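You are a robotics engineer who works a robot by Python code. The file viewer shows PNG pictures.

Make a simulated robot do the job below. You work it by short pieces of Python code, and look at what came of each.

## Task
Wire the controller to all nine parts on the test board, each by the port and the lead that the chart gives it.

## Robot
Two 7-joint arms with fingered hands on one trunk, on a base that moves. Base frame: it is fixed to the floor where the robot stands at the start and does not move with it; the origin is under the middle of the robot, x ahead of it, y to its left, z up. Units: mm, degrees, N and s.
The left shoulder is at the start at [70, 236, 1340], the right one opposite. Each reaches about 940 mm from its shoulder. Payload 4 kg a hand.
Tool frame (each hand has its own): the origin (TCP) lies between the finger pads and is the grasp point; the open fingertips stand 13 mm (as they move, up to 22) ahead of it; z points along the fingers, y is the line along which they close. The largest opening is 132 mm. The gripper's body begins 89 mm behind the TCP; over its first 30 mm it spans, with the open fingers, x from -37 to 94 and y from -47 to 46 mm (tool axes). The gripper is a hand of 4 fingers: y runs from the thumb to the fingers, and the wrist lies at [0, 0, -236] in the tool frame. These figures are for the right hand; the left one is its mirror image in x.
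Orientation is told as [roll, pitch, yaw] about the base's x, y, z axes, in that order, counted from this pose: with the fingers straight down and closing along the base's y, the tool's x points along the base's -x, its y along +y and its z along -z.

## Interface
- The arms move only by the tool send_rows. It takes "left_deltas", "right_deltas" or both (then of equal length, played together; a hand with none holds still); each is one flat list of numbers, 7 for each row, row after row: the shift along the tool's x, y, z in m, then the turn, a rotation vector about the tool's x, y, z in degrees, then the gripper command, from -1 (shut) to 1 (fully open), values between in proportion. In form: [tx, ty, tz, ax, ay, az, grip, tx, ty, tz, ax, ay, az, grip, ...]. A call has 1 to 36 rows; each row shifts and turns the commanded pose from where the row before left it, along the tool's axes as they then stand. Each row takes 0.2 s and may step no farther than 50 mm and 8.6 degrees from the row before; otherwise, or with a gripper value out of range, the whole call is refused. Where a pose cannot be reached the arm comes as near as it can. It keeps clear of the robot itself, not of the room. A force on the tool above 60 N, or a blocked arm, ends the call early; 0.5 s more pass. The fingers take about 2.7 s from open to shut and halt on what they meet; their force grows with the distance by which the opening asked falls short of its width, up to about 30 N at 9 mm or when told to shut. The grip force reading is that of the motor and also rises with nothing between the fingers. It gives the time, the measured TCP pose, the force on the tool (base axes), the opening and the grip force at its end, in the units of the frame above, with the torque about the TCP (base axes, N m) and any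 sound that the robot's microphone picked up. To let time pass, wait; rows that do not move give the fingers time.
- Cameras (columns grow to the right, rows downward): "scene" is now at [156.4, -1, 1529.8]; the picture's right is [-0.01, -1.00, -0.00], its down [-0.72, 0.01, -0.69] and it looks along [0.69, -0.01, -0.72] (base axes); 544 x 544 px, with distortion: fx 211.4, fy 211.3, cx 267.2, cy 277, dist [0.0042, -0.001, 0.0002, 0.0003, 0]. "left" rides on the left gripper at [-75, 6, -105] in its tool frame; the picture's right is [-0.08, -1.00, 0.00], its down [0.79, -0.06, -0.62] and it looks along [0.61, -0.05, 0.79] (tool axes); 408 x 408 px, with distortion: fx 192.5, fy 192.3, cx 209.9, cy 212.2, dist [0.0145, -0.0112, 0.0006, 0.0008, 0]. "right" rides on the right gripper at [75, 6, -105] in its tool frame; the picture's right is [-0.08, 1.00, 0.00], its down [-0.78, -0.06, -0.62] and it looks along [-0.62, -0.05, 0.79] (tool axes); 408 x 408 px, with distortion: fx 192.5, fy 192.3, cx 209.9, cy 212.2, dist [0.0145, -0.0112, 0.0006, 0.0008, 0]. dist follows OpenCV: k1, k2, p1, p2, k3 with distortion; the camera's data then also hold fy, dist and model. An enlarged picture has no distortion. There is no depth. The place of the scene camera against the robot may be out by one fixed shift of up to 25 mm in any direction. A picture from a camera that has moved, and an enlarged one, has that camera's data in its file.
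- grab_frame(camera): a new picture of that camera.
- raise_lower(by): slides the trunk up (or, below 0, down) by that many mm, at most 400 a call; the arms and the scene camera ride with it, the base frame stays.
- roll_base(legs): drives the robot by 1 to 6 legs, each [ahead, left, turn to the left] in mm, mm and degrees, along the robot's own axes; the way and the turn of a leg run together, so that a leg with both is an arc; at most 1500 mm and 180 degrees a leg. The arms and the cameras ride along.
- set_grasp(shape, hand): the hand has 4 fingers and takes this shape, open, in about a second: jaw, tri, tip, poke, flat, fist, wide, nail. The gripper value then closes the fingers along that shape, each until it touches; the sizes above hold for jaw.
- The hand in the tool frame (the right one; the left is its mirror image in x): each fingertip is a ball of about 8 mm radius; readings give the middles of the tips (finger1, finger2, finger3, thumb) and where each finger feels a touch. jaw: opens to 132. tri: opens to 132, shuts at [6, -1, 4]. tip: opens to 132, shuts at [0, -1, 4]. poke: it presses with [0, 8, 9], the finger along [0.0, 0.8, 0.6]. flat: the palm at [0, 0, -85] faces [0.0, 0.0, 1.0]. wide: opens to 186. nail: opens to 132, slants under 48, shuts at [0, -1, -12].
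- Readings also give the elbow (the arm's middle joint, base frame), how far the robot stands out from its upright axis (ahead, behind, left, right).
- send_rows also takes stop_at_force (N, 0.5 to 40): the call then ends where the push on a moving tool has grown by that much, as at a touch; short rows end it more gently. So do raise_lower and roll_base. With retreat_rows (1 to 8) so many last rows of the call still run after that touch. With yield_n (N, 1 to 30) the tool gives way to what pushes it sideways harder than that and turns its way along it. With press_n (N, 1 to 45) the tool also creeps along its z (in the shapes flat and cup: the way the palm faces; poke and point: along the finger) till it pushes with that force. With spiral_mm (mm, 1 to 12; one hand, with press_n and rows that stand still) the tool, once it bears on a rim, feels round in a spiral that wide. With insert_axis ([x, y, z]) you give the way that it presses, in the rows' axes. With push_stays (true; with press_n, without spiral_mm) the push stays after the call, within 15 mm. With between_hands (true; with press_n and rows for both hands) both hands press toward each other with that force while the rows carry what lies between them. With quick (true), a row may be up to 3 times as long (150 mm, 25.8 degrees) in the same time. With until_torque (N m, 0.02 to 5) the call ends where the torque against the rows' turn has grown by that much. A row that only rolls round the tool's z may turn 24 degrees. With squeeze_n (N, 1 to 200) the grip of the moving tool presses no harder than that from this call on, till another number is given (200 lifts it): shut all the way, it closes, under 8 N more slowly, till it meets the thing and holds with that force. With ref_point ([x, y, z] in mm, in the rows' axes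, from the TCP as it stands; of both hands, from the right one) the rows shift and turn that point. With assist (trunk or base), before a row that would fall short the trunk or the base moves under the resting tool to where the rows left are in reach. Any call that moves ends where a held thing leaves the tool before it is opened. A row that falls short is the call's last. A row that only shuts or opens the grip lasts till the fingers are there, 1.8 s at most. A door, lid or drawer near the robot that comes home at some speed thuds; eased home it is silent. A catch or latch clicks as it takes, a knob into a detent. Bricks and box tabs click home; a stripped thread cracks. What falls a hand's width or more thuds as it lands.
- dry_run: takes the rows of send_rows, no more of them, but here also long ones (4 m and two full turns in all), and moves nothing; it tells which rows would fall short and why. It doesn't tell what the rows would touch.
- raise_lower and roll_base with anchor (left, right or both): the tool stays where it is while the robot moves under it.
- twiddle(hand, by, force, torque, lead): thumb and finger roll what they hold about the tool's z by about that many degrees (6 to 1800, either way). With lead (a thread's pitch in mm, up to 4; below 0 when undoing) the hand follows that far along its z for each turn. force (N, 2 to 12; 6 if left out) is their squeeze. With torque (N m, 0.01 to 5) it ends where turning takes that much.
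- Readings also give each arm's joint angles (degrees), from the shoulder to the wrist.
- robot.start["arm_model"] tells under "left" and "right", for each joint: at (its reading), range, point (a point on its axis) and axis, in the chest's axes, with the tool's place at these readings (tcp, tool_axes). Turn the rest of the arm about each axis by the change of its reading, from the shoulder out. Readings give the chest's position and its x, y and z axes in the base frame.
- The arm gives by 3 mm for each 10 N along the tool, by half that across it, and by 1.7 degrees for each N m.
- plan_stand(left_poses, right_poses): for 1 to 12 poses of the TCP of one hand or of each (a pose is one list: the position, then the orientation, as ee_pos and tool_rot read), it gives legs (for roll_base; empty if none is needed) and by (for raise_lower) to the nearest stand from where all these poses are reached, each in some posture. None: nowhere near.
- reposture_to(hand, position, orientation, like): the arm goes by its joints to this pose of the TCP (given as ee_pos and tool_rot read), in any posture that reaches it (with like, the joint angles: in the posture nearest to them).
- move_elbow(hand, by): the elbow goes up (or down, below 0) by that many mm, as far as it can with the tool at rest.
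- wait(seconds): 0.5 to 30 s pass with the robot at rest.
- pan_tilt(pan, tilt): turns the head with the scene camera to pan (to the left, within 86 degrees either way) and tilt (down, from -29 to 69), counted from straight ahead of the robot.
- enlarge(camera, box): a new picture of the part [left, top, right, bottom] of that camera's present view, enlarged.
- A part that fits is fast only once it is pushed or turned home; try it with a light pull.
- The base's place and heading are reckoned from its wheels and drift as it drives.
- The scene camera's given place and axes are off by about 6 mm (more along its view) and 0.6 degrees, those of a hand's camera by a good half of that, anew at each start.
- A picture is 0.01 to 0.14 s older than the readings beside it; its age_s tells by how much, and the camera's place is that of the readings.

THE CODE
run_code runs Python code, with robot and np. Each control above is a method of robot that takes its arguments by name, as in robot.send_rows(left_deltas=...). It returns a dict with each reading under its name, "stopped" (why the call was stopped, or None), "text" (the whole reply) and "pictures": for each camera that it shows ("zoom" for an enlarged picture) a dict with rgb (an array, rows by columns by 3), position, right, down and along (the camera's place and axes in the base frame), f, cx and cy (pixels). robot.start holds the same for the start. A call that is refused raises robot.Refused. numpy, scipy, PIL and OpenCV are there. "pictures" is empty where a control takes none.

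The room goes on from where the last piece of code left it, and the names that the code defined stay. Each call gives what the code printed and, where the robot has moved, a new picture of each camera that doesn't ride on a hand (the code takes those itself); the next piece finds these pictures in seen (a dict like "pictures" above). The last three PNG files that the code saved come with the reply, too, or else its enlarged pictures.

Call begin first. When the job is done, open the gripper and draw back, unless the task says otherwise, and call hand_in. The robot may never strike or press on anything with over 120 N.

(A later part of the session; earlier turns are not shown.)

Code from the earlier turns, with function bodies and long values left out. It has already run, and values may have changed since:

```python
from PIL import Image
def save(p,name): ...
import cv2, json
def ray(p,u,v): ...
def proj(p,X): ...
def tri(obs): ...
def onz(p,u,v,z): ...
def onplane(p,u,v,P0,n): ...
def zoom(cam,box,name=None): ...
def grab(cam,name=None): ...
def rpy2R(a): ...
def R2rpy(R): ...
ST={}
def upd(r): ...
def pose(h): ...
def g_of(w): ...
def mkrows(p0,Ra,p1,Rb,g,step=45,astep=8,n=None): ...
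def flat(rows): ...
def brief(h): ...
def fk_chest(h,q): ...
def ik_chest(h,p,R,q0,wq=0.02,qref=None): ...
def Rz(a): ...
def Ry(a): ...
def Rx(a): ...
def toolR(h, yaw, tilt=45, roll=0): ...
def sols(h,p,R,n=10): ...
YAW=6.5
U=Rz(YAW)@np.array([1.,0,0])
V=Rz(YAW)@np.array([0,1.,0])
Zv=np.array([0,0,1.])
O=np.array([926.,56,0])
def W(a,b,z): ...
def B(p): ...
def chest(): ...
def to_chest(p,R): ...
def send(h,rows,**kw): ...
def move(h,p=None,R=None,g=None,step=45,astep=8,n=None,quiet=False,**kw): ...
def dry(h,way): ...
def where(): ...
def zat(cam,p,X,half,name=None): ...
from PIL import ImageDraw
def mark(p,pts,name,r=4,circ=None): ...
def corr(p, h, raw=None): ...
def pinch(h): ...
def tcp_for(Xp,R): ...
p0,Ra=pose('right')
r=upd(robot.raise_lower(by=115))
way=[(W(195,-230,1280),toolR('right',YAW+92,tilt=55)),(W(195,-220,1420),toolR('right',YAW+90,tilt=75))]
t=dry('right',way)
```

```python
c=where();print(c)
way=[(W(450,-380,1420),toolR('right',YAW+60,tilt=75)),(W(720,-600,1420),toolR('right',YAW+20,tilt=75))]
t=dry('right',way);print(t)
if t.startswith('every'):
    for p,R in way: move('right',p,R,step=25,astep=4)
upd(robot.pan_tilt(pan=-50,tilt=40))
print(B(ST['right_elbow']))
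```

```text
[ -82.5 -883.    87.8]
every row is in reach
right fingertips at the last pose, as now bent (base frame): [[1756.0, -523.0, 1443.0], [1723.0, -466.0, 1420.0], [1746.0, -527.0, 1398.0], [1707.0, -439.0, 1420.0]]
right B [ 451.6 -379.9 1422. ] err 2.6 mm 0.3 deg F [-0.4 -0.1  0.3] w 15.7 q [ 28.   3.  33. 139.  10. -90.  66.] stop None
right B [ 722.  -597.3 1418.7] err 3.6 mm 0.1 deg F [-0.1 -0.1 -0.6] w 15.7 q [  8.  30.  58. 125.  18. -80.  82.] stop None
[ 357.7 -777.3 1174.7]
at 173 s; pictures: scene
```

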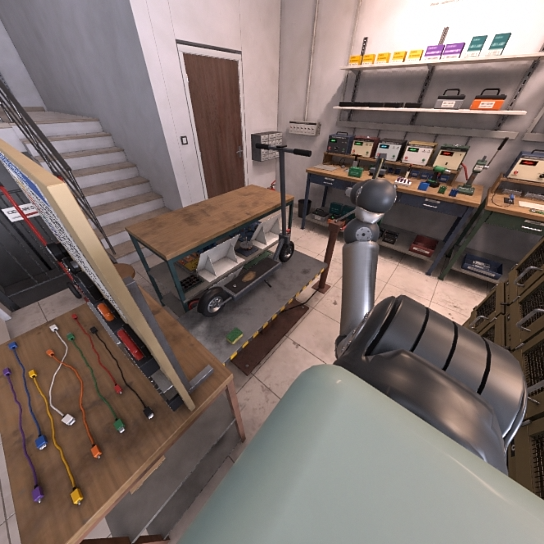

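```python
r=upd(robot.roll_base(legs=[[0,350,0]]));print(where(),r['stopped'],B(pose('right')[0]))
r=upd(robot.roll_base(legs=[[0,380,0]]));print(where(),r['stopped'],B(pose('right')[0]))
c=where()
way=[(W(c[0]+530,c[1]+440,1420),toolR('right',YAW+60,tilt=75)),(W(c[0]+260,c[1]+620,1420),toolR('right',YAW+90,tilt=75))]
t=dry('right',way);print(t)
if t.startswith('every'):
    for p,R in way: move('right',p,R,step=25,astep=4)
upd(robot.pan_tilt(pan=0,tilt=40))
grab('right','a.png');brief('right')
```

```text
[-432.  -872.4   87.5] None [ 372.3 -589.2 1419. ]
[-815.  -855.8   87.1] None [ -11.1 -577.3 1419.6]
right hand would fall short: row 3, 4, 5, 6, 7, 8 (row 3: joint 4 at its end (1 is at the shoulder); short by 27.0 mm and 3.0 degrees; another posture of the arm reaches the last pose; with assist the robot looks for a place from which the rows are in reach)
right fingertips at the last pose, as now bent (base frame): [[479.0, -224.0, 1442.0], [414.0, -236.0, 1419.0], [480.0, -235.0, 1397.0], [383.0, -241.0, 1420.0]]
right t 183.7 pos [ 981.4 -520.2 1418.4] rot [   0.    74.9 -154.3] F [-0.8 -0.6 -1.4] w 15.7 gf 7.8 stop None
at 184 s; pictures: scene, a.png
```

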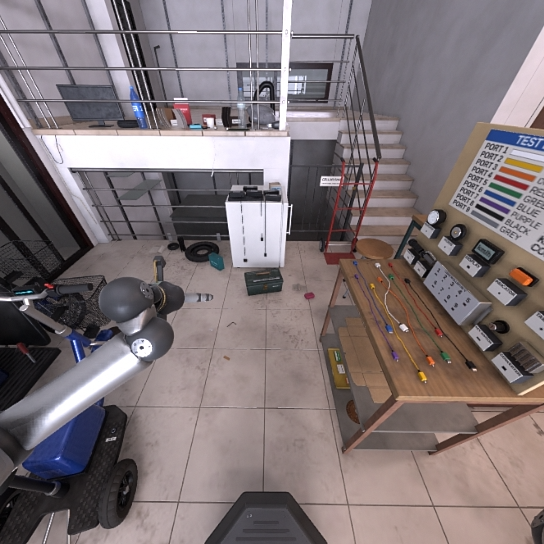

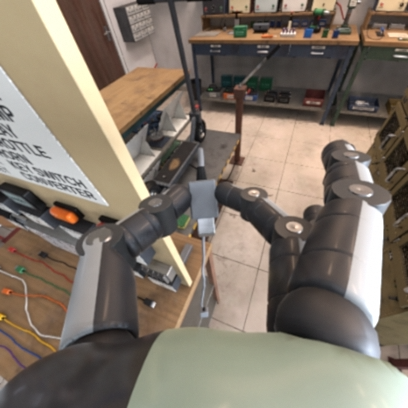

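```python
way=[(W(c[0]+620,c[1]+470,1400),toolR('right',YAW+50,tilt=75)),(W(c[0]+450,c[1]+620,1400),toolR('right',YAW+75,tilt=75)),(W(c[0]+260,c[1]+670,1400),toolR('right',YAW+90,tilt=75))]
t=dry('right',way);print(t)
if t.startswith('every'):
    for p,R in way: move('right',p,R,step=25,astep=4)
    r=upd(robot.roll_base(legs=[[0,0,-c[2]]]));print(where(),r['stopped'],B(pose('right')[0]),B(pose('left')[0]))
```

```text
every row is in reach
right fingertips at the last pose, as now bent (base frame): [[471.0, -174.0, 1422.0], [407.0, -186.0, 1399.0], [472.0, -185.0, 1377.0], [376.0, -191.0, 1399.0]]
right B [-194.8 -383.9 1400.8] err 2.1 mm 0.2 deg F [ 0.5  0.8 -0.4] w 15.7 q [ 26.   5.  41. 134.  10. -83.  66.] stop None
right B [-365.1 -238.4 1401.3] err 2.9 mm 0.2 deg F [ 0.2 -0.4 -0.3] w 15.7 q [ 36. -15.  32. 128.   6. -81.  54.] stop None
right B [-559.6 -185.7 1397. ] err 5.5 mm 0.2 deg F [ 0.5  0.1 -0.2] w 15.3 q [ 28.  -6.   9. 125. -23. -77. 102.] stop None
[-810.2 -854.8    0.8] None [ -132.9 -1073.1  1398.1] [-246.  -607.5 1214.2]
at 201 s; pictures: scene
```

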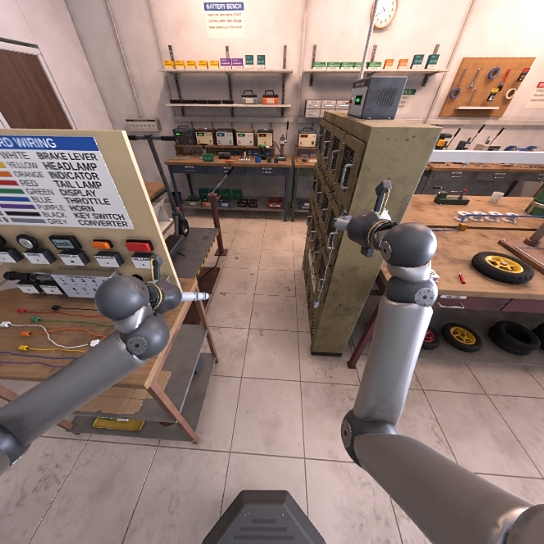

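```python
r=upd(robot.roll_base(legs=[[-30,420,0]]));print(where(),r['stopped'])
r=upd(robot.roll_base(legs=[[0,430,0]]));print(where(),r['stopped'],B(pose('right')[0]),B(pose('left')[0]))
upd(robot.pan_tilt(pan=0,tilt=42))
ps=grab('scene');Z3=zoom('scene',[150,200,390,440],'a.png');grab('right','b.png')
```

```text
[-849.8 -449.9    0.4] None
[-854.5  -31.    -0.2] None [-174.1 -259.1 1397. ] [-280.1  207.1 1215.1]
at 213 s; pictures: scene, a.png, b.png
```

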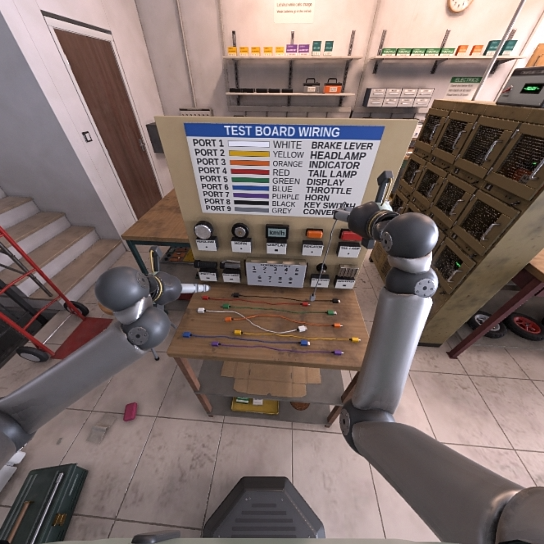

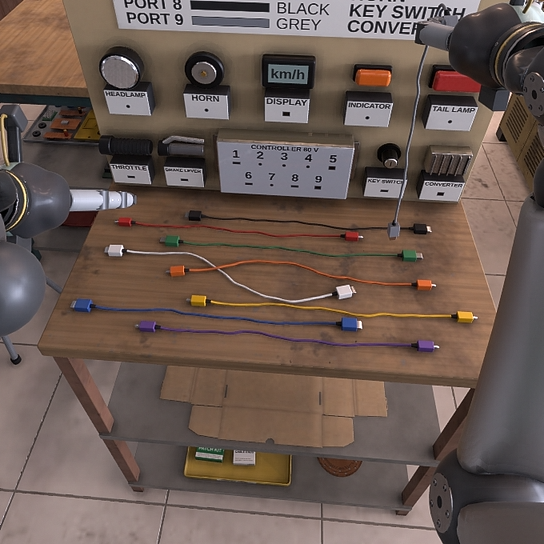

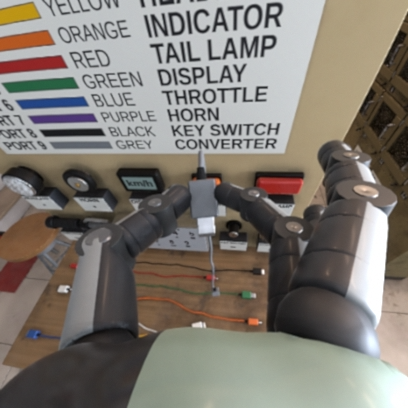

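```python
obs={'head':((127,106),1137),'horn':((208,108.5),1138.5),'disp':((287,112),1139),'ind':((368,115),1139),'tail':((450,118),1140),'thr':((131,175),958),'brake':((184,177),958),'key':((385,188),956),'conv':((442,191),956),'p1':((236,161),1021.5),'p5':((332,166.5),1021.5)}
P={k:onz(Z3,*uv,z) for k,(uv,z) in obs.items()}
for k in P: print(k,B(P[k]))
for nm,uv in [('FL',(38,345)),('FR',(480,378)),('purpL',(147,326)),('purpR',(426,346)),('blueL',(82,305))]: print(nm,B(onz(Z3,*uv,890 if nm[0]=='F' else 898)))
```

```text
head [  72.5  233.2 1137. ]
horn [  61.9   78.1 1138.5]
disp [  49.7  -70.3 1139. ]
ind [  40.  -219.9 1139. ]
tail [  29.  -368.2 1140. ]
thr [ 74.9 259.6 958. ]
brake [ 68.5 144.6 958. ]
key [  36.3 -281.2  956. ]
conv [  27.2 -398.5  956. ]
p1 [  46.8   29.4 1021.5]
p5 [  29.8 -163.2 1021.5]
FL [-280.9  356.6  890. ]
FR [-338.3 -375.9  890. ]
purpL [-250.   175.7  898. ]
purpR [-287.4 -299.7  898. ]
blueL [-208.   300.4  898. ]
at 213 s; pictures: none, as the robot has not moved
```

```python
def setframe(Onew,yaw):
    global O,YAW,U,V
    O=np.array([Onew[0],Onew[1],0.]);YAW=yaw;U=Rz(YAW)@np.array([1.,0,0]);V=Rz(YAW)@np.array([0,1.,0])
setframe((P['p1']+P['p5'])/2,2.35)
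c=where();print(c)
d=Rz(-c[2])@np.array([-770-c[0],0-c[1],0])
r=upd(robot.roll_base(legs=[[float(d[0]),float(d[1]),float(-c[2])]]));print(where(),r['stopped'],B(pose('right')[0]),B(pose('left')[0]))
for w in [40,20,10,0]:
    r=send('left',[[0,0,0,0,0,0,g_of(w)]],squeeze_n=18);print(w,r['left_fingertips'],r['left_grip_width'],r['left_finger_force'])
    r=upd(robot.wait(seconds=2));print('  ',r['left_fingertips'],r['left_grip_width'],r['left_finger_force'])
r=send('left',[[0,0,0,0,0,0,g_of(40)]]);print(r['left_fingertips'])
```

```text
[-893.1  -28.6    3.9]
[-772.3   -5.    -0.2] None [ -92.3 -231.6 1397.2] [-198.6  234.7 1214.7]
40 [[-23.2, 99.7, -9.6], [-0.4, 28.0, 5.2], [23.8, 100.3, -9.6], [0.0, -29.8, 3.9]] 39.5 0.0
   [[-23.2, 99.7, -9.6], [-0.4, 28.0, 5.2], [23.8, 100.3, -9.6], [0.0, -29.8, 3.9]] 39.5 0.0
20 [[-22.7, 101.6, -11.1], [0.7, 14.0, 3.5], [23.3, 100.7, -11.8], [0.0, -18.4, 2.0]] 20.7 0.2
   [[-22.9, 100.9, -10.0], [-0.2, 18.4, 4.3], [22.7, 100.6, -10.5], [0.0, -19.3, 3.2]] 19.9 0.2
10 [[-22.8, 99.0, -9.0], [0.1, 11.1, 4.5], [23.4, 99.7, -9.2], [-0.4, -14.2, 3.2]] 11.5 0.0
   [[-23.0, 102.1, -12.5], [0.3, 12.4, 4.8], [23.4, 101.7, -12.2], [-0.1, -15.2, 4.4]] 10.7 0.1
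0 [[-22.8, 96.7, -8.0], [-0.8, 5.2, 4.9], [23.9, 96.2, -8.4], [-0.3, -5.7, 2.5]] 0.2 17.3
   [[-23.2, 77.6, 3.3], [-0.8, 5.2, 4.9], [22.6, 77.2, 3.5], [-0.3, -5.7, 2.5]] 0.2 18.1
[[-23.3, 101.2, -10.9], [-0.2, 28.0, 4.7], [23.3, 100.5, -10.6], [-0.8, -28.8, 3.8]]
at 235 s; pictures: scene
```

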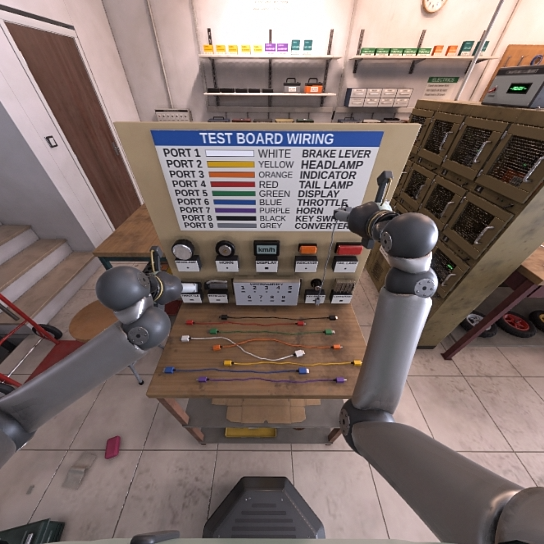

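```python
ps=grab('scene');Z3=zoom('scene',[140,210,390,460],'a.png')
def topview(p,name,z=898,a0=-380,a1=40,b0=-440,b1=440,s=1.0):
    A,Bb=np.meshgrid(np.arange(a1,a0,-1/s),np.arange(b1,b0,-1/s),indexing='ij')
    X=O+A[...,None]*U+Bb[...,None]*V+z*Zv
    d=X-p['position'];zz=d@p['along'];x=d@p['right']/zz;y=d@p['down']/zz
    if p.get('dist') is not None:
        k1,k2,p1,p2,k3=p['dist']; r2=x*x+y*y; k=1+k1*r2+k2*r2*r2
        x,y=x*k+2*p1*x*y+p2*(r2+2*x*x), y*k+p1*(r2+2*y*y)+2*p2*x*y
    im=cv2.remap(np.asarray(p['rgb']).astype(np.uint8),(p['cx']+p['f']*x).astype(np.float32),(p['cy']+p.get('fy',p['f'])*y).astype(np.float32),cv2.INTER_CUBIC)
    im=Image.fromarray(im);dr=ImageDraw.Draw(im)
    for a in range(-400,100,50):
        if a0<a<a1: dr.line([0,(a1-a)*s,8,(a1-a)*s],fill=(255,255,0));dr.text((10,(a1-a)*s-5),str(a),fill=(255,255,0))
    for b in range(-400,450,50):
        if b0<b<b1: dr.line([(b1-b)*s,0,(b1-b)*s,8],fill=(255,255,0));dr.text(((b1-b)*s-10,10),str(b),fill=(255,255,0))
    im.save(name)
topview(Z3,'b.png')
```

```text
at 235 s; pictures: a.png, b.png
```

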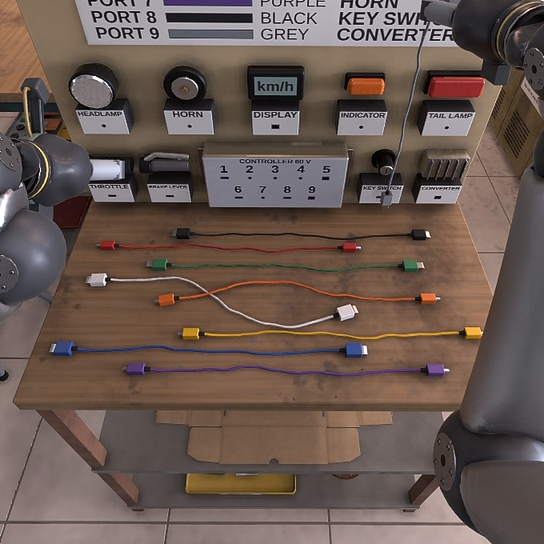

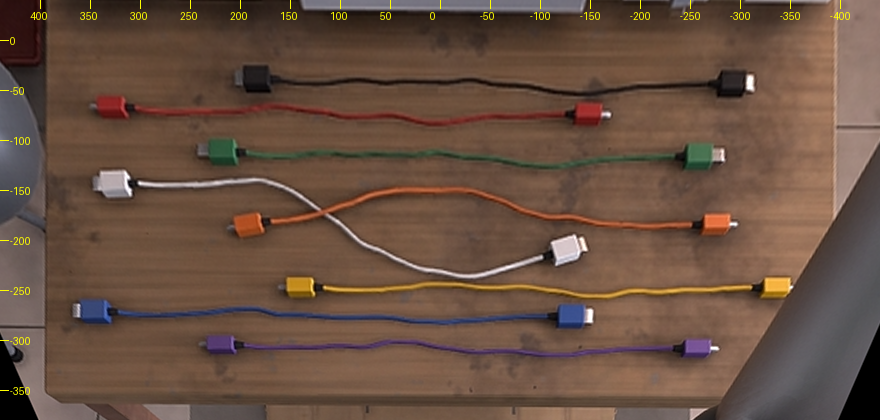

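```python
move('left',W(-220,520,1200),toolR('left',YAW+15,tilt=45))
way=[(W(-160,-100,1400),toolR('right',YAW+40,tilt=75)),(W(-228,245,1400),toolR('right',YAW+90,tilt=75)),(W(-228,10,1130),toolR('right',YAW+90,tilt=50)),(W(-228,-200,900),toolR('right',YAW+90,tilt=25))]
print(dry('right',way))
```

```text
left B [-218.5  522.6 1198.6] err 3.3 mm 0.3 deg F [-0.4  0.2  0.9] w 39.2 q [  21.   12.   25.  116.   65. -101.   18.] stop None
every row is in reach
right fingertips at the last pose, as now bent (base frame): [[830.0, -191.0, 907.0], [768.0, -214.0, 896.0], [834.0, -233.0, 888.0], [736.0, -216.0, 898.0]]
at 237 s; pictures: scene
```

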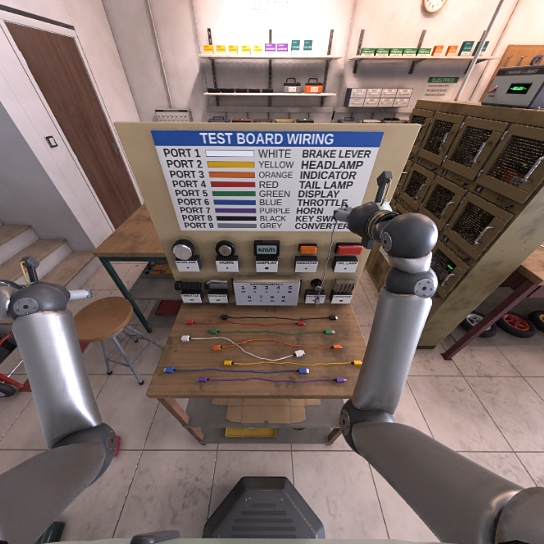

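```python
for p,R in way[:2]: move('right',p,R,step=20,astep=3)
upd(robot.wait(seconds=2))
pr=corr(grab('right','a.png'),'right')
ps=grab('scene');Z3=zoom('scene',[120,260,280,420],'b.png')
zr=corr(zat('right',pr,W(-228,265,930),60,'c.png'),'right')
```

```text
right B [-160.6 -101.2 1403. ] err 3.3 mm 0.5 deg F [-0.1  0.8  0. ] w 16.1 q [ 39.  22.   0. 124. -82. -33. 173.] stop None
right B [-226.3  246.  1397.7] err 3.1 mm 0.6 deg F [0.  0.7 0.4] w 16.1 q [ 61.  -2. -34.  84. -69.  -7. 146.] stop None
at 250 s; pictures: scene, a.png, b.png, c.png
```

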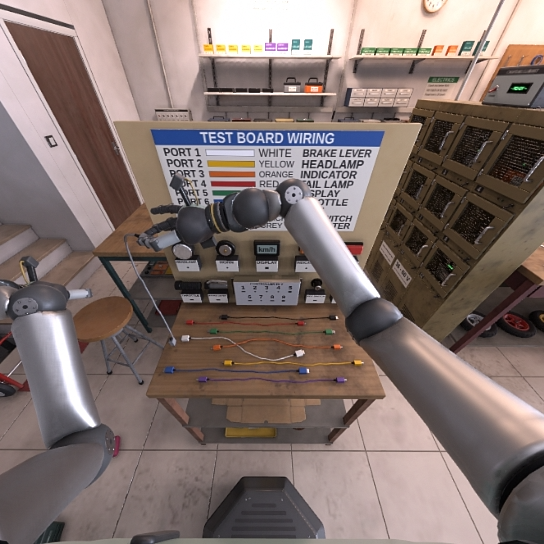

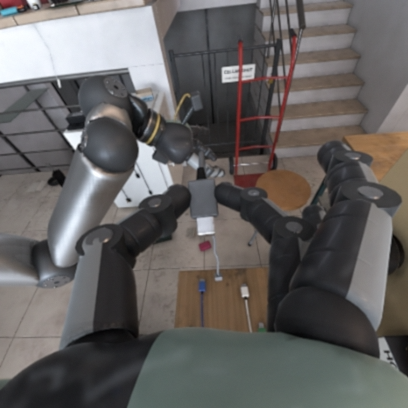

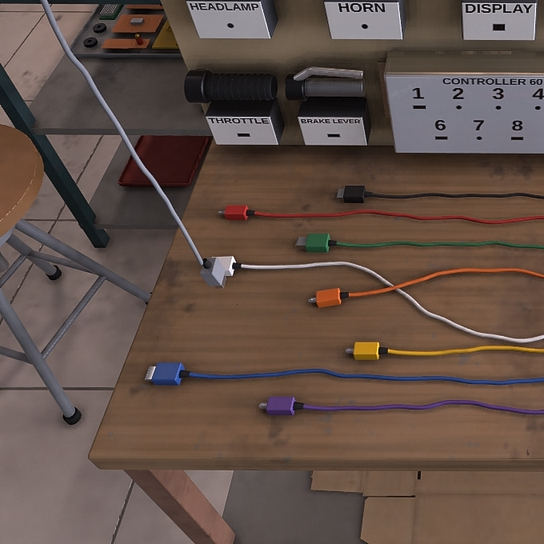

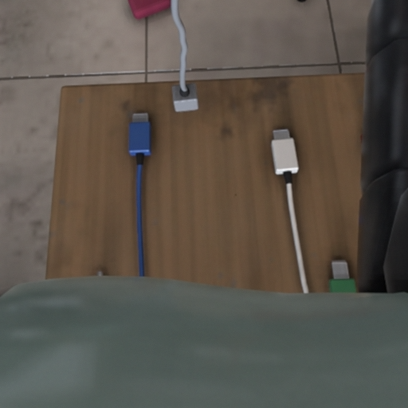

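```python
X,e=tri([(Z3,214,272),(zr,185,99)]);print(B(X),e)
print(B(onz(zr,139,136,895)),B(onz(zr,285,155,895)))
```

```text
[-231.4  294.5 1029.7] [20.45, 20.45]
[-282.8  329.9  895. ] [-156.   308.6  895. ]
at 250 s; pictures: none, as the robot has not moved
```

```python
move('right',W(-238,215,1310),toolR('right',YAW+90,tilt=65),step=15,astep=3)
upd(robot.wait(seconds=2))
pr=corr(grab('right','a.png'),'right')
ps=grab('scene');Z3=zoom('scene',[120,280,280,440],'b.png')
zr=corr(zat('right',pr,W(-228,265,930),60,'c.png'),'right')
```

```text
right B [-237.3  214.9 1308.2] err 1.9 mm 0.5 deg F [-0.9  0.4 -0.7] w 15.6 q [ 56.   3. -37.  87. -73.  -9. 145.] stop None
at 257 s; pictures: scene, a.png, b.png, c.png
```

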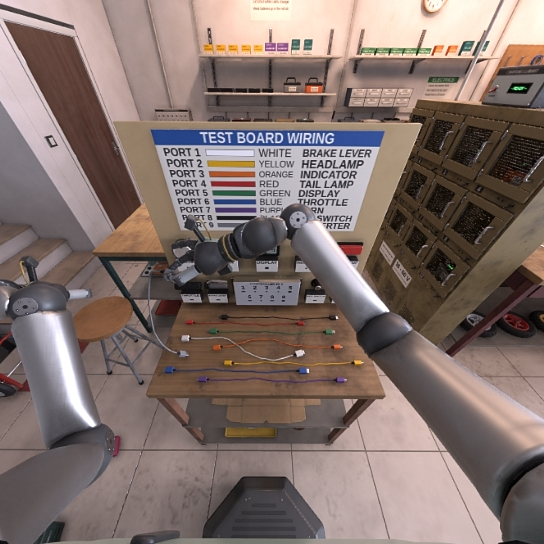

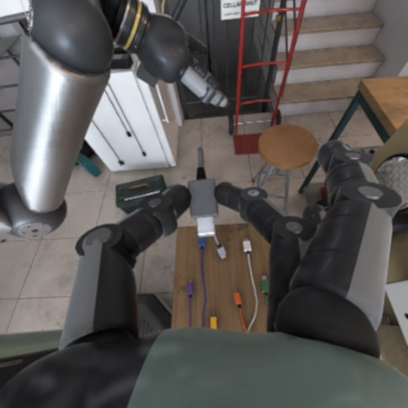

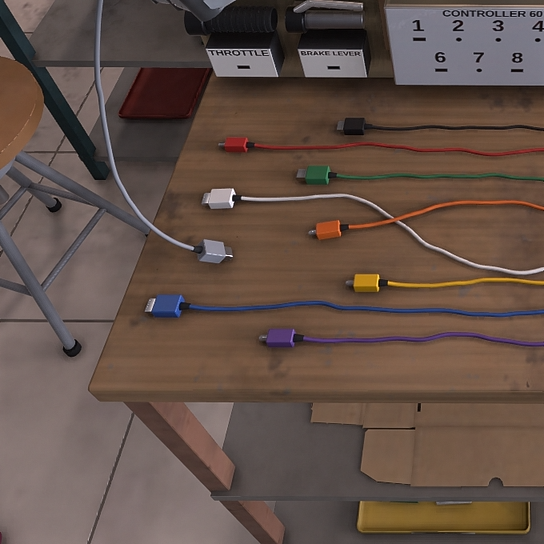

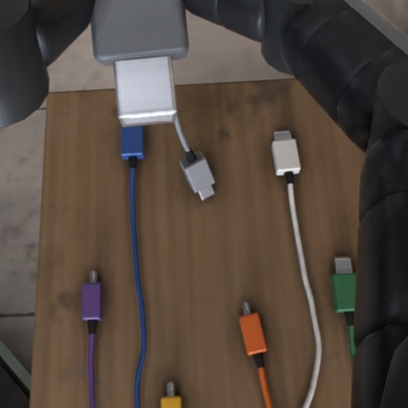

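```python
move('right',W(-238,265,1375),toolR('right',YAW+90,tilt=60),step=12,astep=3)
upd(robot.wait(seconds=2))
Z3=zoom('scene',[120,280,280,440],'a.png')
move('right',W(-238,160,1320),toolR('right',YAW+90,tilt=50),step=10,astep=3)
Z3=zoom('scene',[120,280,280,440],'b.png')
pr=corr(grab('right','c.png'),'right')
```

```text
right B [-237.1  265.7 1373.8] err 1.7 mm 0.4 deg F [-0.2 -0.4 -0.5] w 15.6 q [ 72.  -4. -43.  77. -74.  -9. 153.] stop None
right B [-238.5  159.1 1320.4] err 1.1 mm 0.4 deg F [0.4 0.3 0.1] w 15.6 q [ 77.  14. -56.  90. -73.   3. 161.] stop None
at 265 s; pictures: scene, a.png, b.png, c.png
```

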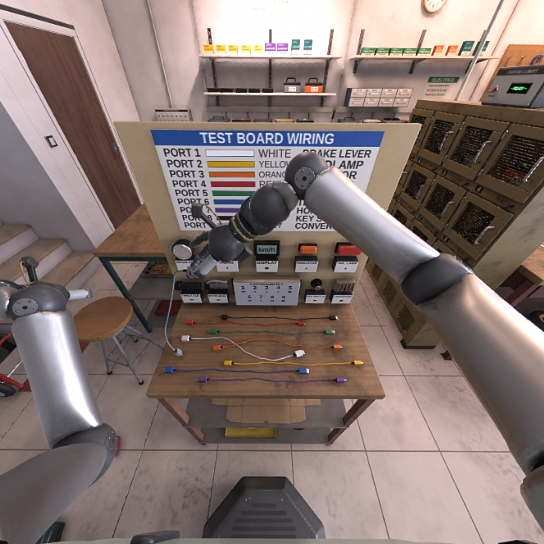

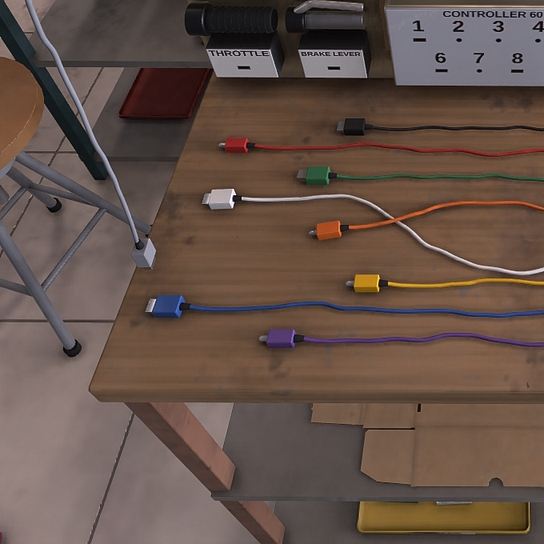

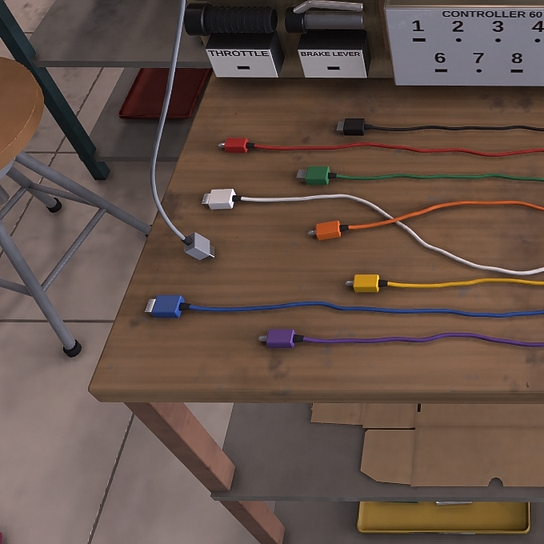

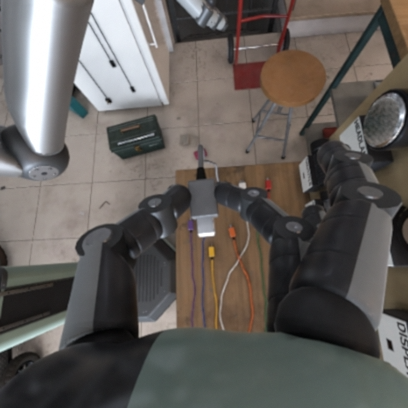

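```python
move('right',W(-238,60,1315),toolR('right',YAW+90,tilt=30),step=10,astep=3)
Z3=zoom('scene',[120,280,280,440],'a.png')
move('right',W(-238,0,1270),toolR('right',YAW+90,tilt=25),step=10,astep=3)
Z3=zoom('scene',[120,280,280,440],'b.png')
```

```text
right B [-239.4   59.2 1316.1] err 2.0 mm 0.2 deg F [-0.2  0.  -0.6] w 15.3 q [ 99.  22. -78.  93. -75.  18. 168.] stop None
right B [-236.9    0.2 1269.7] err 1.1 mm 0.2 deg F [-0.8  0.   0.6] w 15.3 q [100.  28. -85.  97. -74.  18. 164.] stop None
at 271 s; pictures: scene, a.png, b.png
```

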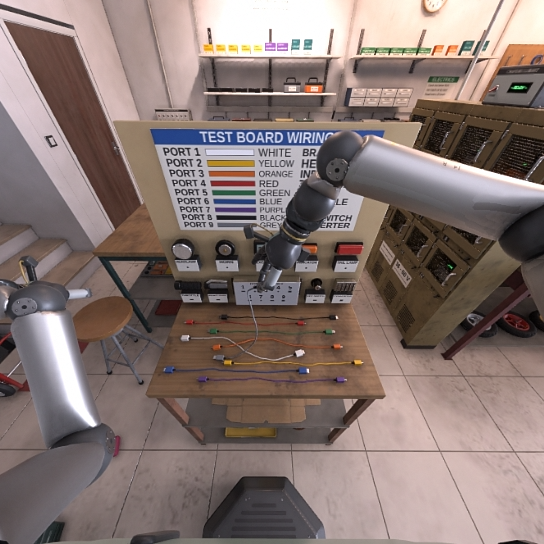

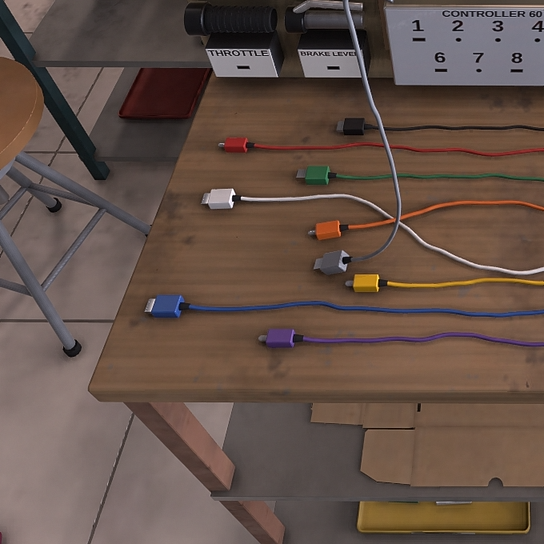

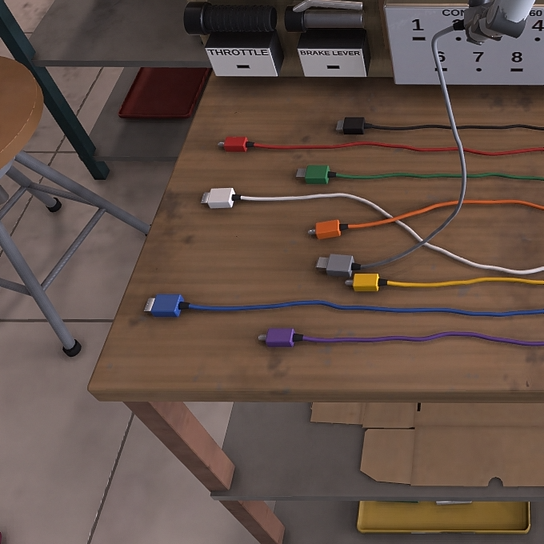

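```python
way=[(W(-238,90,1330),toolR('right',YAW+90,tilt=35)),(W(-235,170,1385),toolR('right',YAW+90,tilt=45)),(W(-232,290,1385),toolR('right',YAW+90,tilt=45))]
t=dry('right',way);print(t)
if t.startswith('every'):
    for p,R in way: move('right',p,R,step=12,astep=3)
    upd(robot.wait(seconds=2))
    Z3=zoom('scene',[120,280,280,440],'a.png')
    move('right',W(-232,170,1335),toolR('right',YAW+90,tilt=32),step=10,astep=3)
    Z3=zoom('scene',[120,280,280,440],'b.png')
```

```text
every row is in reach
right fingertips at the last pose, as now bent (base frame): [[802.0, 297.0, 1399.0], [740.0, 279.0, 1381.0], [805.0, 265.0, 1365.0], [708.0, 276.0, 1382.0]]
right B [-240.4   90.6 1330.4] err 2.5 mm 0.5 deg F [ 0.8 -0.1 -0.9] w 15.3 q [100.  21. -79.  93. -69.  19. 170.] stop None
right B [-232.6  170.6 1384.4] err 2.6 mm 0.2 deg F [ 0.7 -0.1 -0.3] w 15.3 q [100.  14. -76.  85. -62.  20. 172.] stop None
right B [-233.4  288.3 1384.5] err 2.3 mm 0.3 deg F [-1.  -0.1  0.2] w 15.3 q [100.  -6. -73.  64. -64.  15. 168.] stop None
right B [-231.5  171.6 1334. ] err 2.0 mm 0.1 deg F [ 0.   0.  -0.7] w 15.3 q [ 99.   5. -75.  76. -76.  14. 167.] stop None
at 285 s; pictures: scene, a.png, b.png
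```

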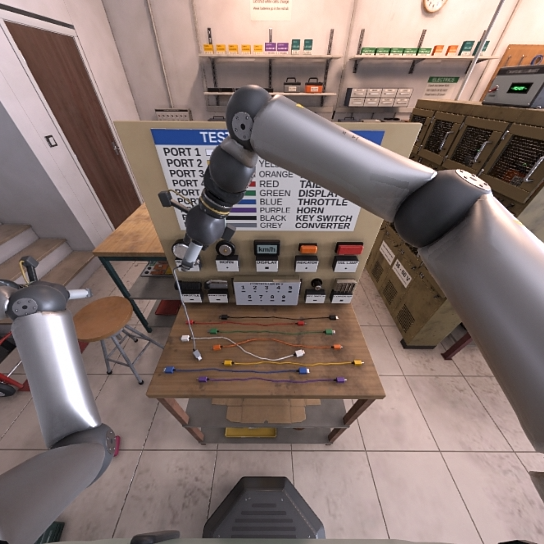

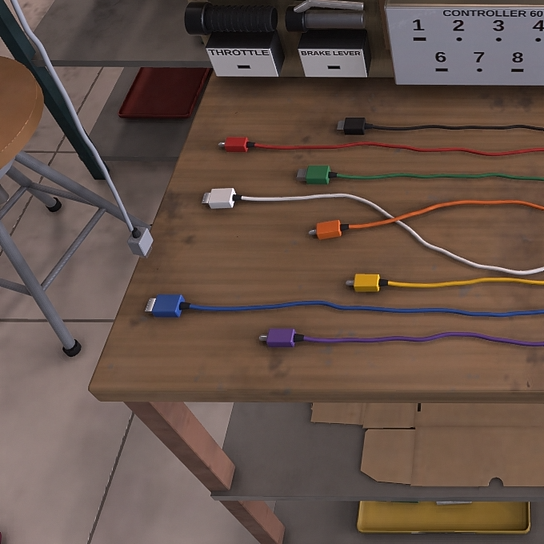

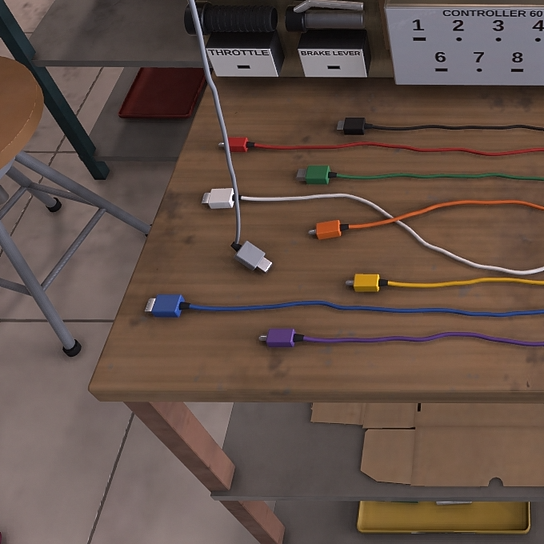

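```python
move('right',W(-232,110,1322),toolR('right',YAW+90,tilt=30),step=8,astep=3)
Z3=zoom('scene',[120,280,280,440],'a.png')
move('right',W(-232,50,1280),toolR('right',YAW+90,tilt=28),step=8,astep=3)
Z3=zoom('scene',[120,280,280,440],'b.png')
```

```text
right B [-232.1  109.1 1322.6] err 1.1 mm 0.5 deg F [ 0.3 -0.6 -0.9] w 14.9 q [100.  14. -79.  86. -74.  17. 168.] stop None
right B [-232.9   49.9 1279.7] err 1.0 mm 0.4 deg F [-0.5  0.1  0.1] w 14.9 q [ 97.  22. -80.  92. -75.  15. 165.] stop None
at 291 s; pictures: scene, a.png, b.png
```

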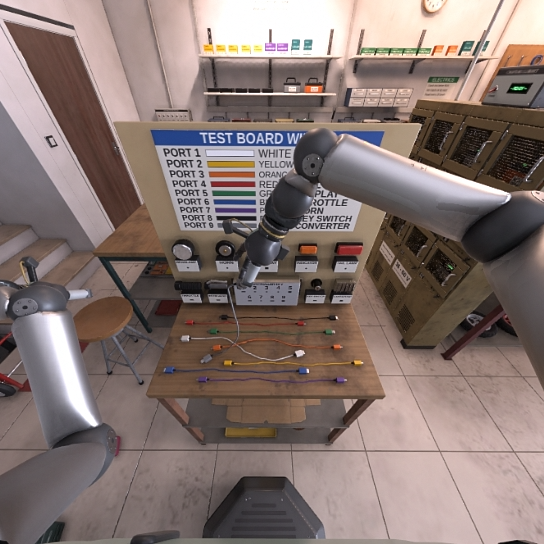

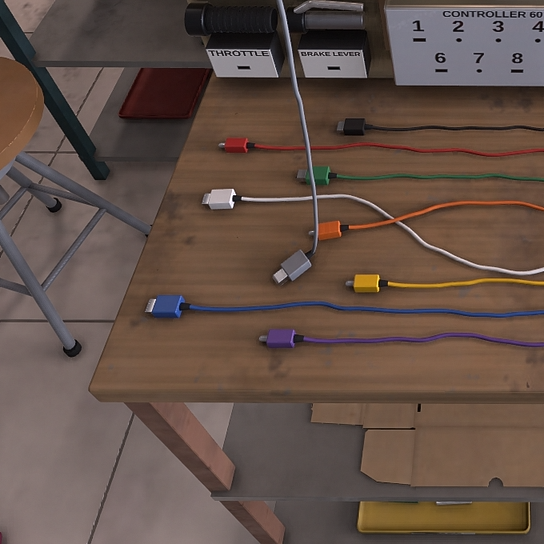

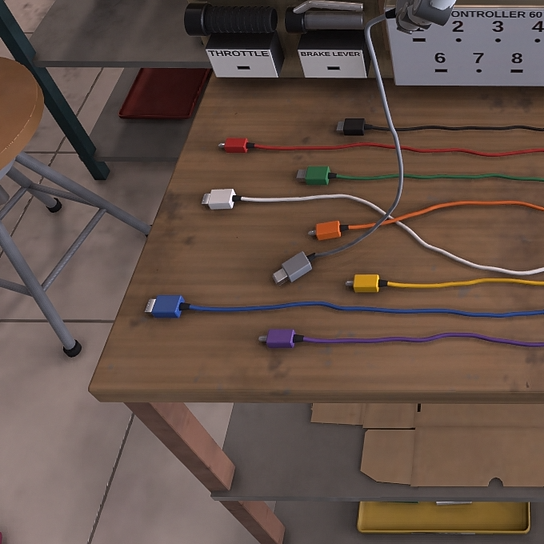

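```python
way=[(W(-232,-100,1120),toolR('right',YAW+90,tilt=26)),(W(-232,-225,950),toolR('right',YAW+90,tilt=25))]
t=dry('right',way);print(t)
if t.startswith('every'):
    for p,R in way: move('right',p,R,step=15,astep=3)
Z3=zoom('scene',[140,210,390,460],'a.png')
pr=corr(grab('right','b.png'),'right');topview(pr,'c.png',z=886,a0=-380,a1=-80,b0=-380,b1=-20,s=1.5)
```

```text
every row is in reach
right fingertips at the last pose, as now bent (base frame): [[826.0, -214.0, 957.0], [764.0, -236.0, 946.0], [828.0, -255.0, 937.0], [732.0, -238.0, 947.0]]
right B [-229.4  -97.6 1119.6] err 3.5 mm 0.5 deg F [-0.5 -0.6  0.4] w 14.9 q [ 82.  41. -87.  98. -66.   8. 147.] stop None
right B [-232.6 -227.2  950.2] err 2.2 mm 0.3 deg F [ 0.5 -0.1 -0.2] w 14.8 q [ 70.  47. -97.  81. -53.  11. 122.] stop None
at 299 s; pictures: scene, a.png, b.png, c.png
```

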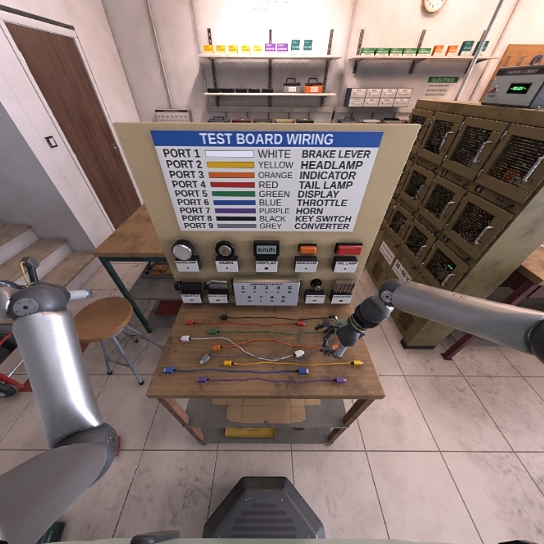

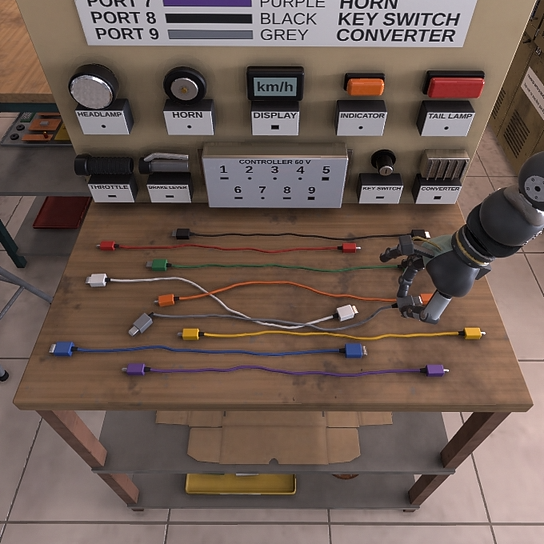

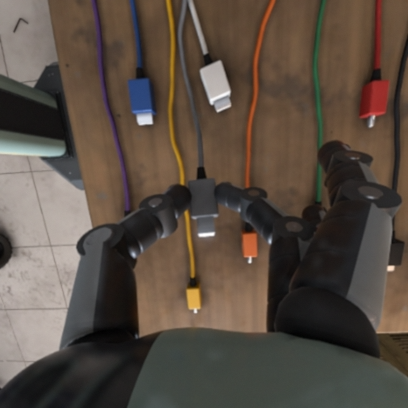

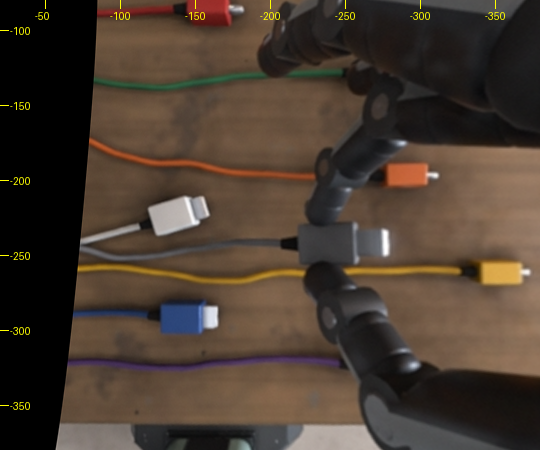

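```python
move('right',W(-229,-236,912),step=10)
def st(h): print(ST[h+'_fingertips'],'w',ST[h+'_grip_width'],'gf',ST[h+'_finger_force'],ST.get(h+'_touch'),'F',ST[h+'_ft_force'])
st('right')
for w,sq in [(12,18),(9,18),(6,30)]:
    send('right',[[0,0,0,0,0,0,g_of(w)]]*2,squeeze_n=sq);st('right')
    upd(robot.wait(seconds=2.5));st('right')
grab('right','a.png')
```

```text
right B [-229.5 -234.8  913.8] err 2.2 mm 0.1 deg F [-0.3 -0.1  0.8] w 14.8 q [ 66.  45. -98.  74. -50.  12. 118.] stop None
[[22.8, 76.6, 2.9], [0.0, 14.1, 5.4], [-22.9, 77.8, 4.6], [-0.2, -18.1, 3.0]] w 14.8 gf 7.8 [None, [-0.4, 8.1, 4.7], None, [-0.2, -11.3, 4.1]] F [-0.3, -0.1, 0.8]
[[22.4, 80.3, 1.8], [0.2, 14.0, 4.3], [-23.2, 79.7, 2.7], [-0.2, -18.1, 3.0]] w 16.0 gf 6.0 [None, [0.0, 9.2, 4.5], None, [-0.5, -10.0, 3.5]] F [0.1, -0.5, -0.6]
[[22.4, 78.3, 2.9], [0.2, 14.0, 4.3], [-23.6, 78.1, 3.9], [-0.2, -18.1, 3.0]] w 15.9 gf 5.8 [None, [-0.2, 9.1, 4.9], None, [0.5, -9.4, 4.5]] F [-0.6, -0.4, -0.3]
[[22.4, 78.3, 2.9], [0.2, 14.1, 5.7], [-23.2, 77.2, 4.2], [0.1, -17.0, 3.3]] w 15.9 gf 7.9 [None, [-0.2, 9.7, 5.4], None, [-0.3, -9.6, 2.4]] F [0.1, 1.1, -0.4]
[[22.4, 78.3, 2.9], [0.2, 14.1, 5.7], [-23.2, 77.2, 4.2], [0.1, -17.0, 3.3]] w 15.9 gf 8.1 [None, [0.6, 8.3, 5.0], None, [0.3, -9.7, 3.0]] F [0.4, 0.0, -0.8]
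[[22.4, 78.3, 2.9], [0.2, 14.1, 5.7], [-23.1, 78.6, 3.7], [0.1, -17.0, 3.3]] w 15.4 gf 13.2 [None, [0.4, 9.2, 5.1], None, [0.6, -10.2, 3.1]] F [0.6, -1.0, -0.5]
[[22.4, 78.3, 2.9], [0.2, 14.1, 5.7], [-23.2, 77.0, 4.0], [0.1, -17.0, 3.3]] w 15.4 gf 13.5 [None, [0.5, 8.9, 5.0], None, [0.0, -10.0, 3.7]] F [0.1, -1.0, 1.2]
at 310 s; pictures: scene, a.png
```

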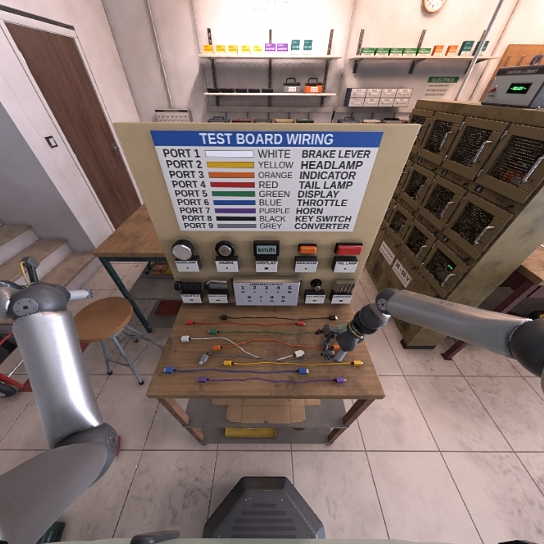

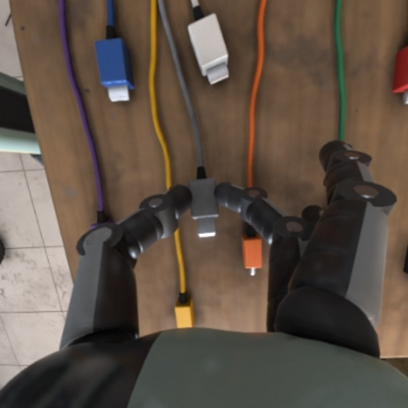

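```python
p0,Ra=pose('right')
move('right',p0+np.array([0,0,-18.]),step=3,stop_at_force=2.5)
send('right',[[0,0,0,0,0,0,g_of(30)]]);upd(robot.wait(seconds=0.5));st('right')
p0,Ra=pose('right')
move('right',p0+np.array([0,0,70.]),step=15)
pr=corr(grab('right','a.png'),'right');zat('right',pr,W(-229,-245,890),45,'b.png')
```

```text
right B [-228.6 -235.2  898.7] err 2.8 mm 0.1 deg F [-0.4  0.5  1. ] w 14.9 q [ 65.  44. -98.  72. -49.  12. 117.] stop stopped in row 6 (right hand): the force on the tool changed by as much as was asked; the commanded pose now lies on the row's line, as far along as the tool got
[[23.0, 103.4, -12.4], [0.0, 22.8, 3.9], [-23.4, 101.5, -12.5], [0.3, -25.0, 3.0]] w 32.0 gf 0.1 [None, [0.8, 8.8, 5.4], [-27.1, 80.7, 9.5], [-0.1, -9.8, 3.4]] F [-0.4, -0.2, -0.3]
right B [-228.4 -235.5  970.7] err 2.0 mm 0.0 deg F [-0.1  0.2 -0.2] w 32.0 q [ 70.  49. -94.  82. -56.  11. 121.] stop None
at 316 s; pictures: scene, a.png, b.png
```

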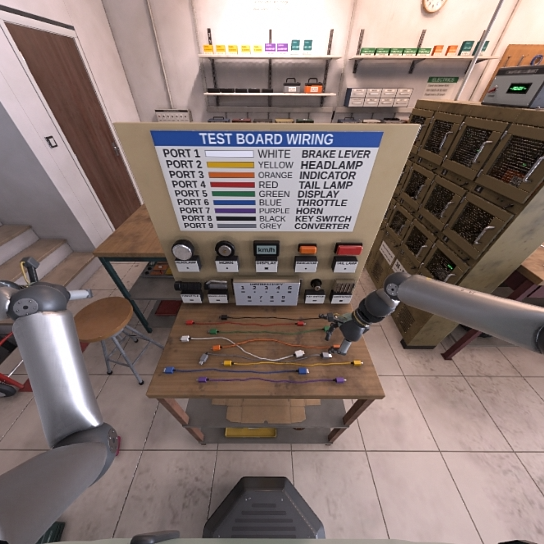

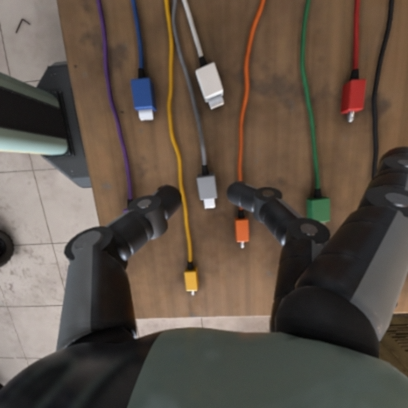

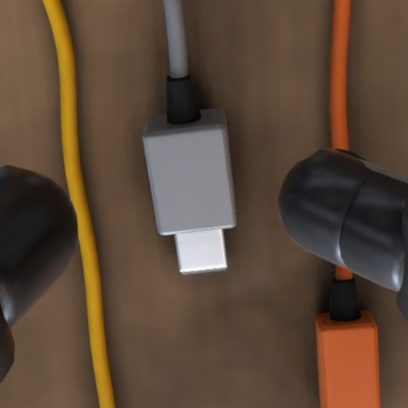

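```python
def upd(r):
    for k in list(ST):
        if k.endswith('touch') or 'sound' in k or 'mean' in k: ST.pop(k)
    ST.update({k:v for k,v in r.items() if k not in('pictures',)})
    for l in r.get('text','').split('\n'):
        if 'sound' in l.lower() or 'heard' in l.lower(): print('SOUND:',l)
    return r
def go(h,way,**kw):
    t=dry(h,way)
    if not t.startswith('every'):
        print('NOT MOVED:',t.split('\n')[0]); return False
    for p,R in way:
        r=move(h,p,R,**kw)
        if r['stopped']: return False
    return True
go('right',[(W(-200,-200,1060),toolR('right',YAW+50,tilt=45)),(W(-130,-60,1000),toolR('right',YAW+10,tilt=75))])
pr=corr(grab('right','a.png'),'right')
```

```text
right B [-200.6 -201.5 1059.4] err 1.8 mm 0.2 deg F [-0.1  0.3 -0.7] w 32.0 q [ 58.  65. -81. 108. -30.  -5. 159.] stop None
right B [-129.6  -57.7 1000.3] err 2.3 mm 0.3 deg F [-0.5 -0.2  0.2] w 32.0 q [ 33.  26. -88.  86.  50. -33. 134.] stop None
at 320 s; pictures: scene, a.png
```

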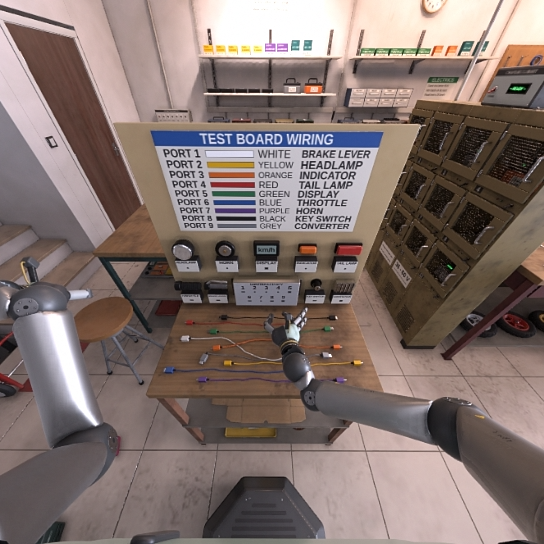

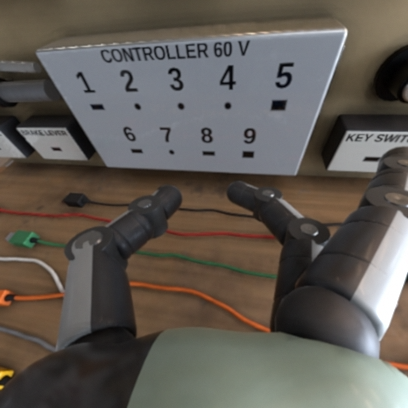

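```python
zoom('right',[230,90,305,165],'a.png');zoom('right',[80,90,160,170],'b.png');zoom('right',[155,92,235,172],'c.png')
```

```text
at 320 s; pictures: a.png, b.png, c.png
```

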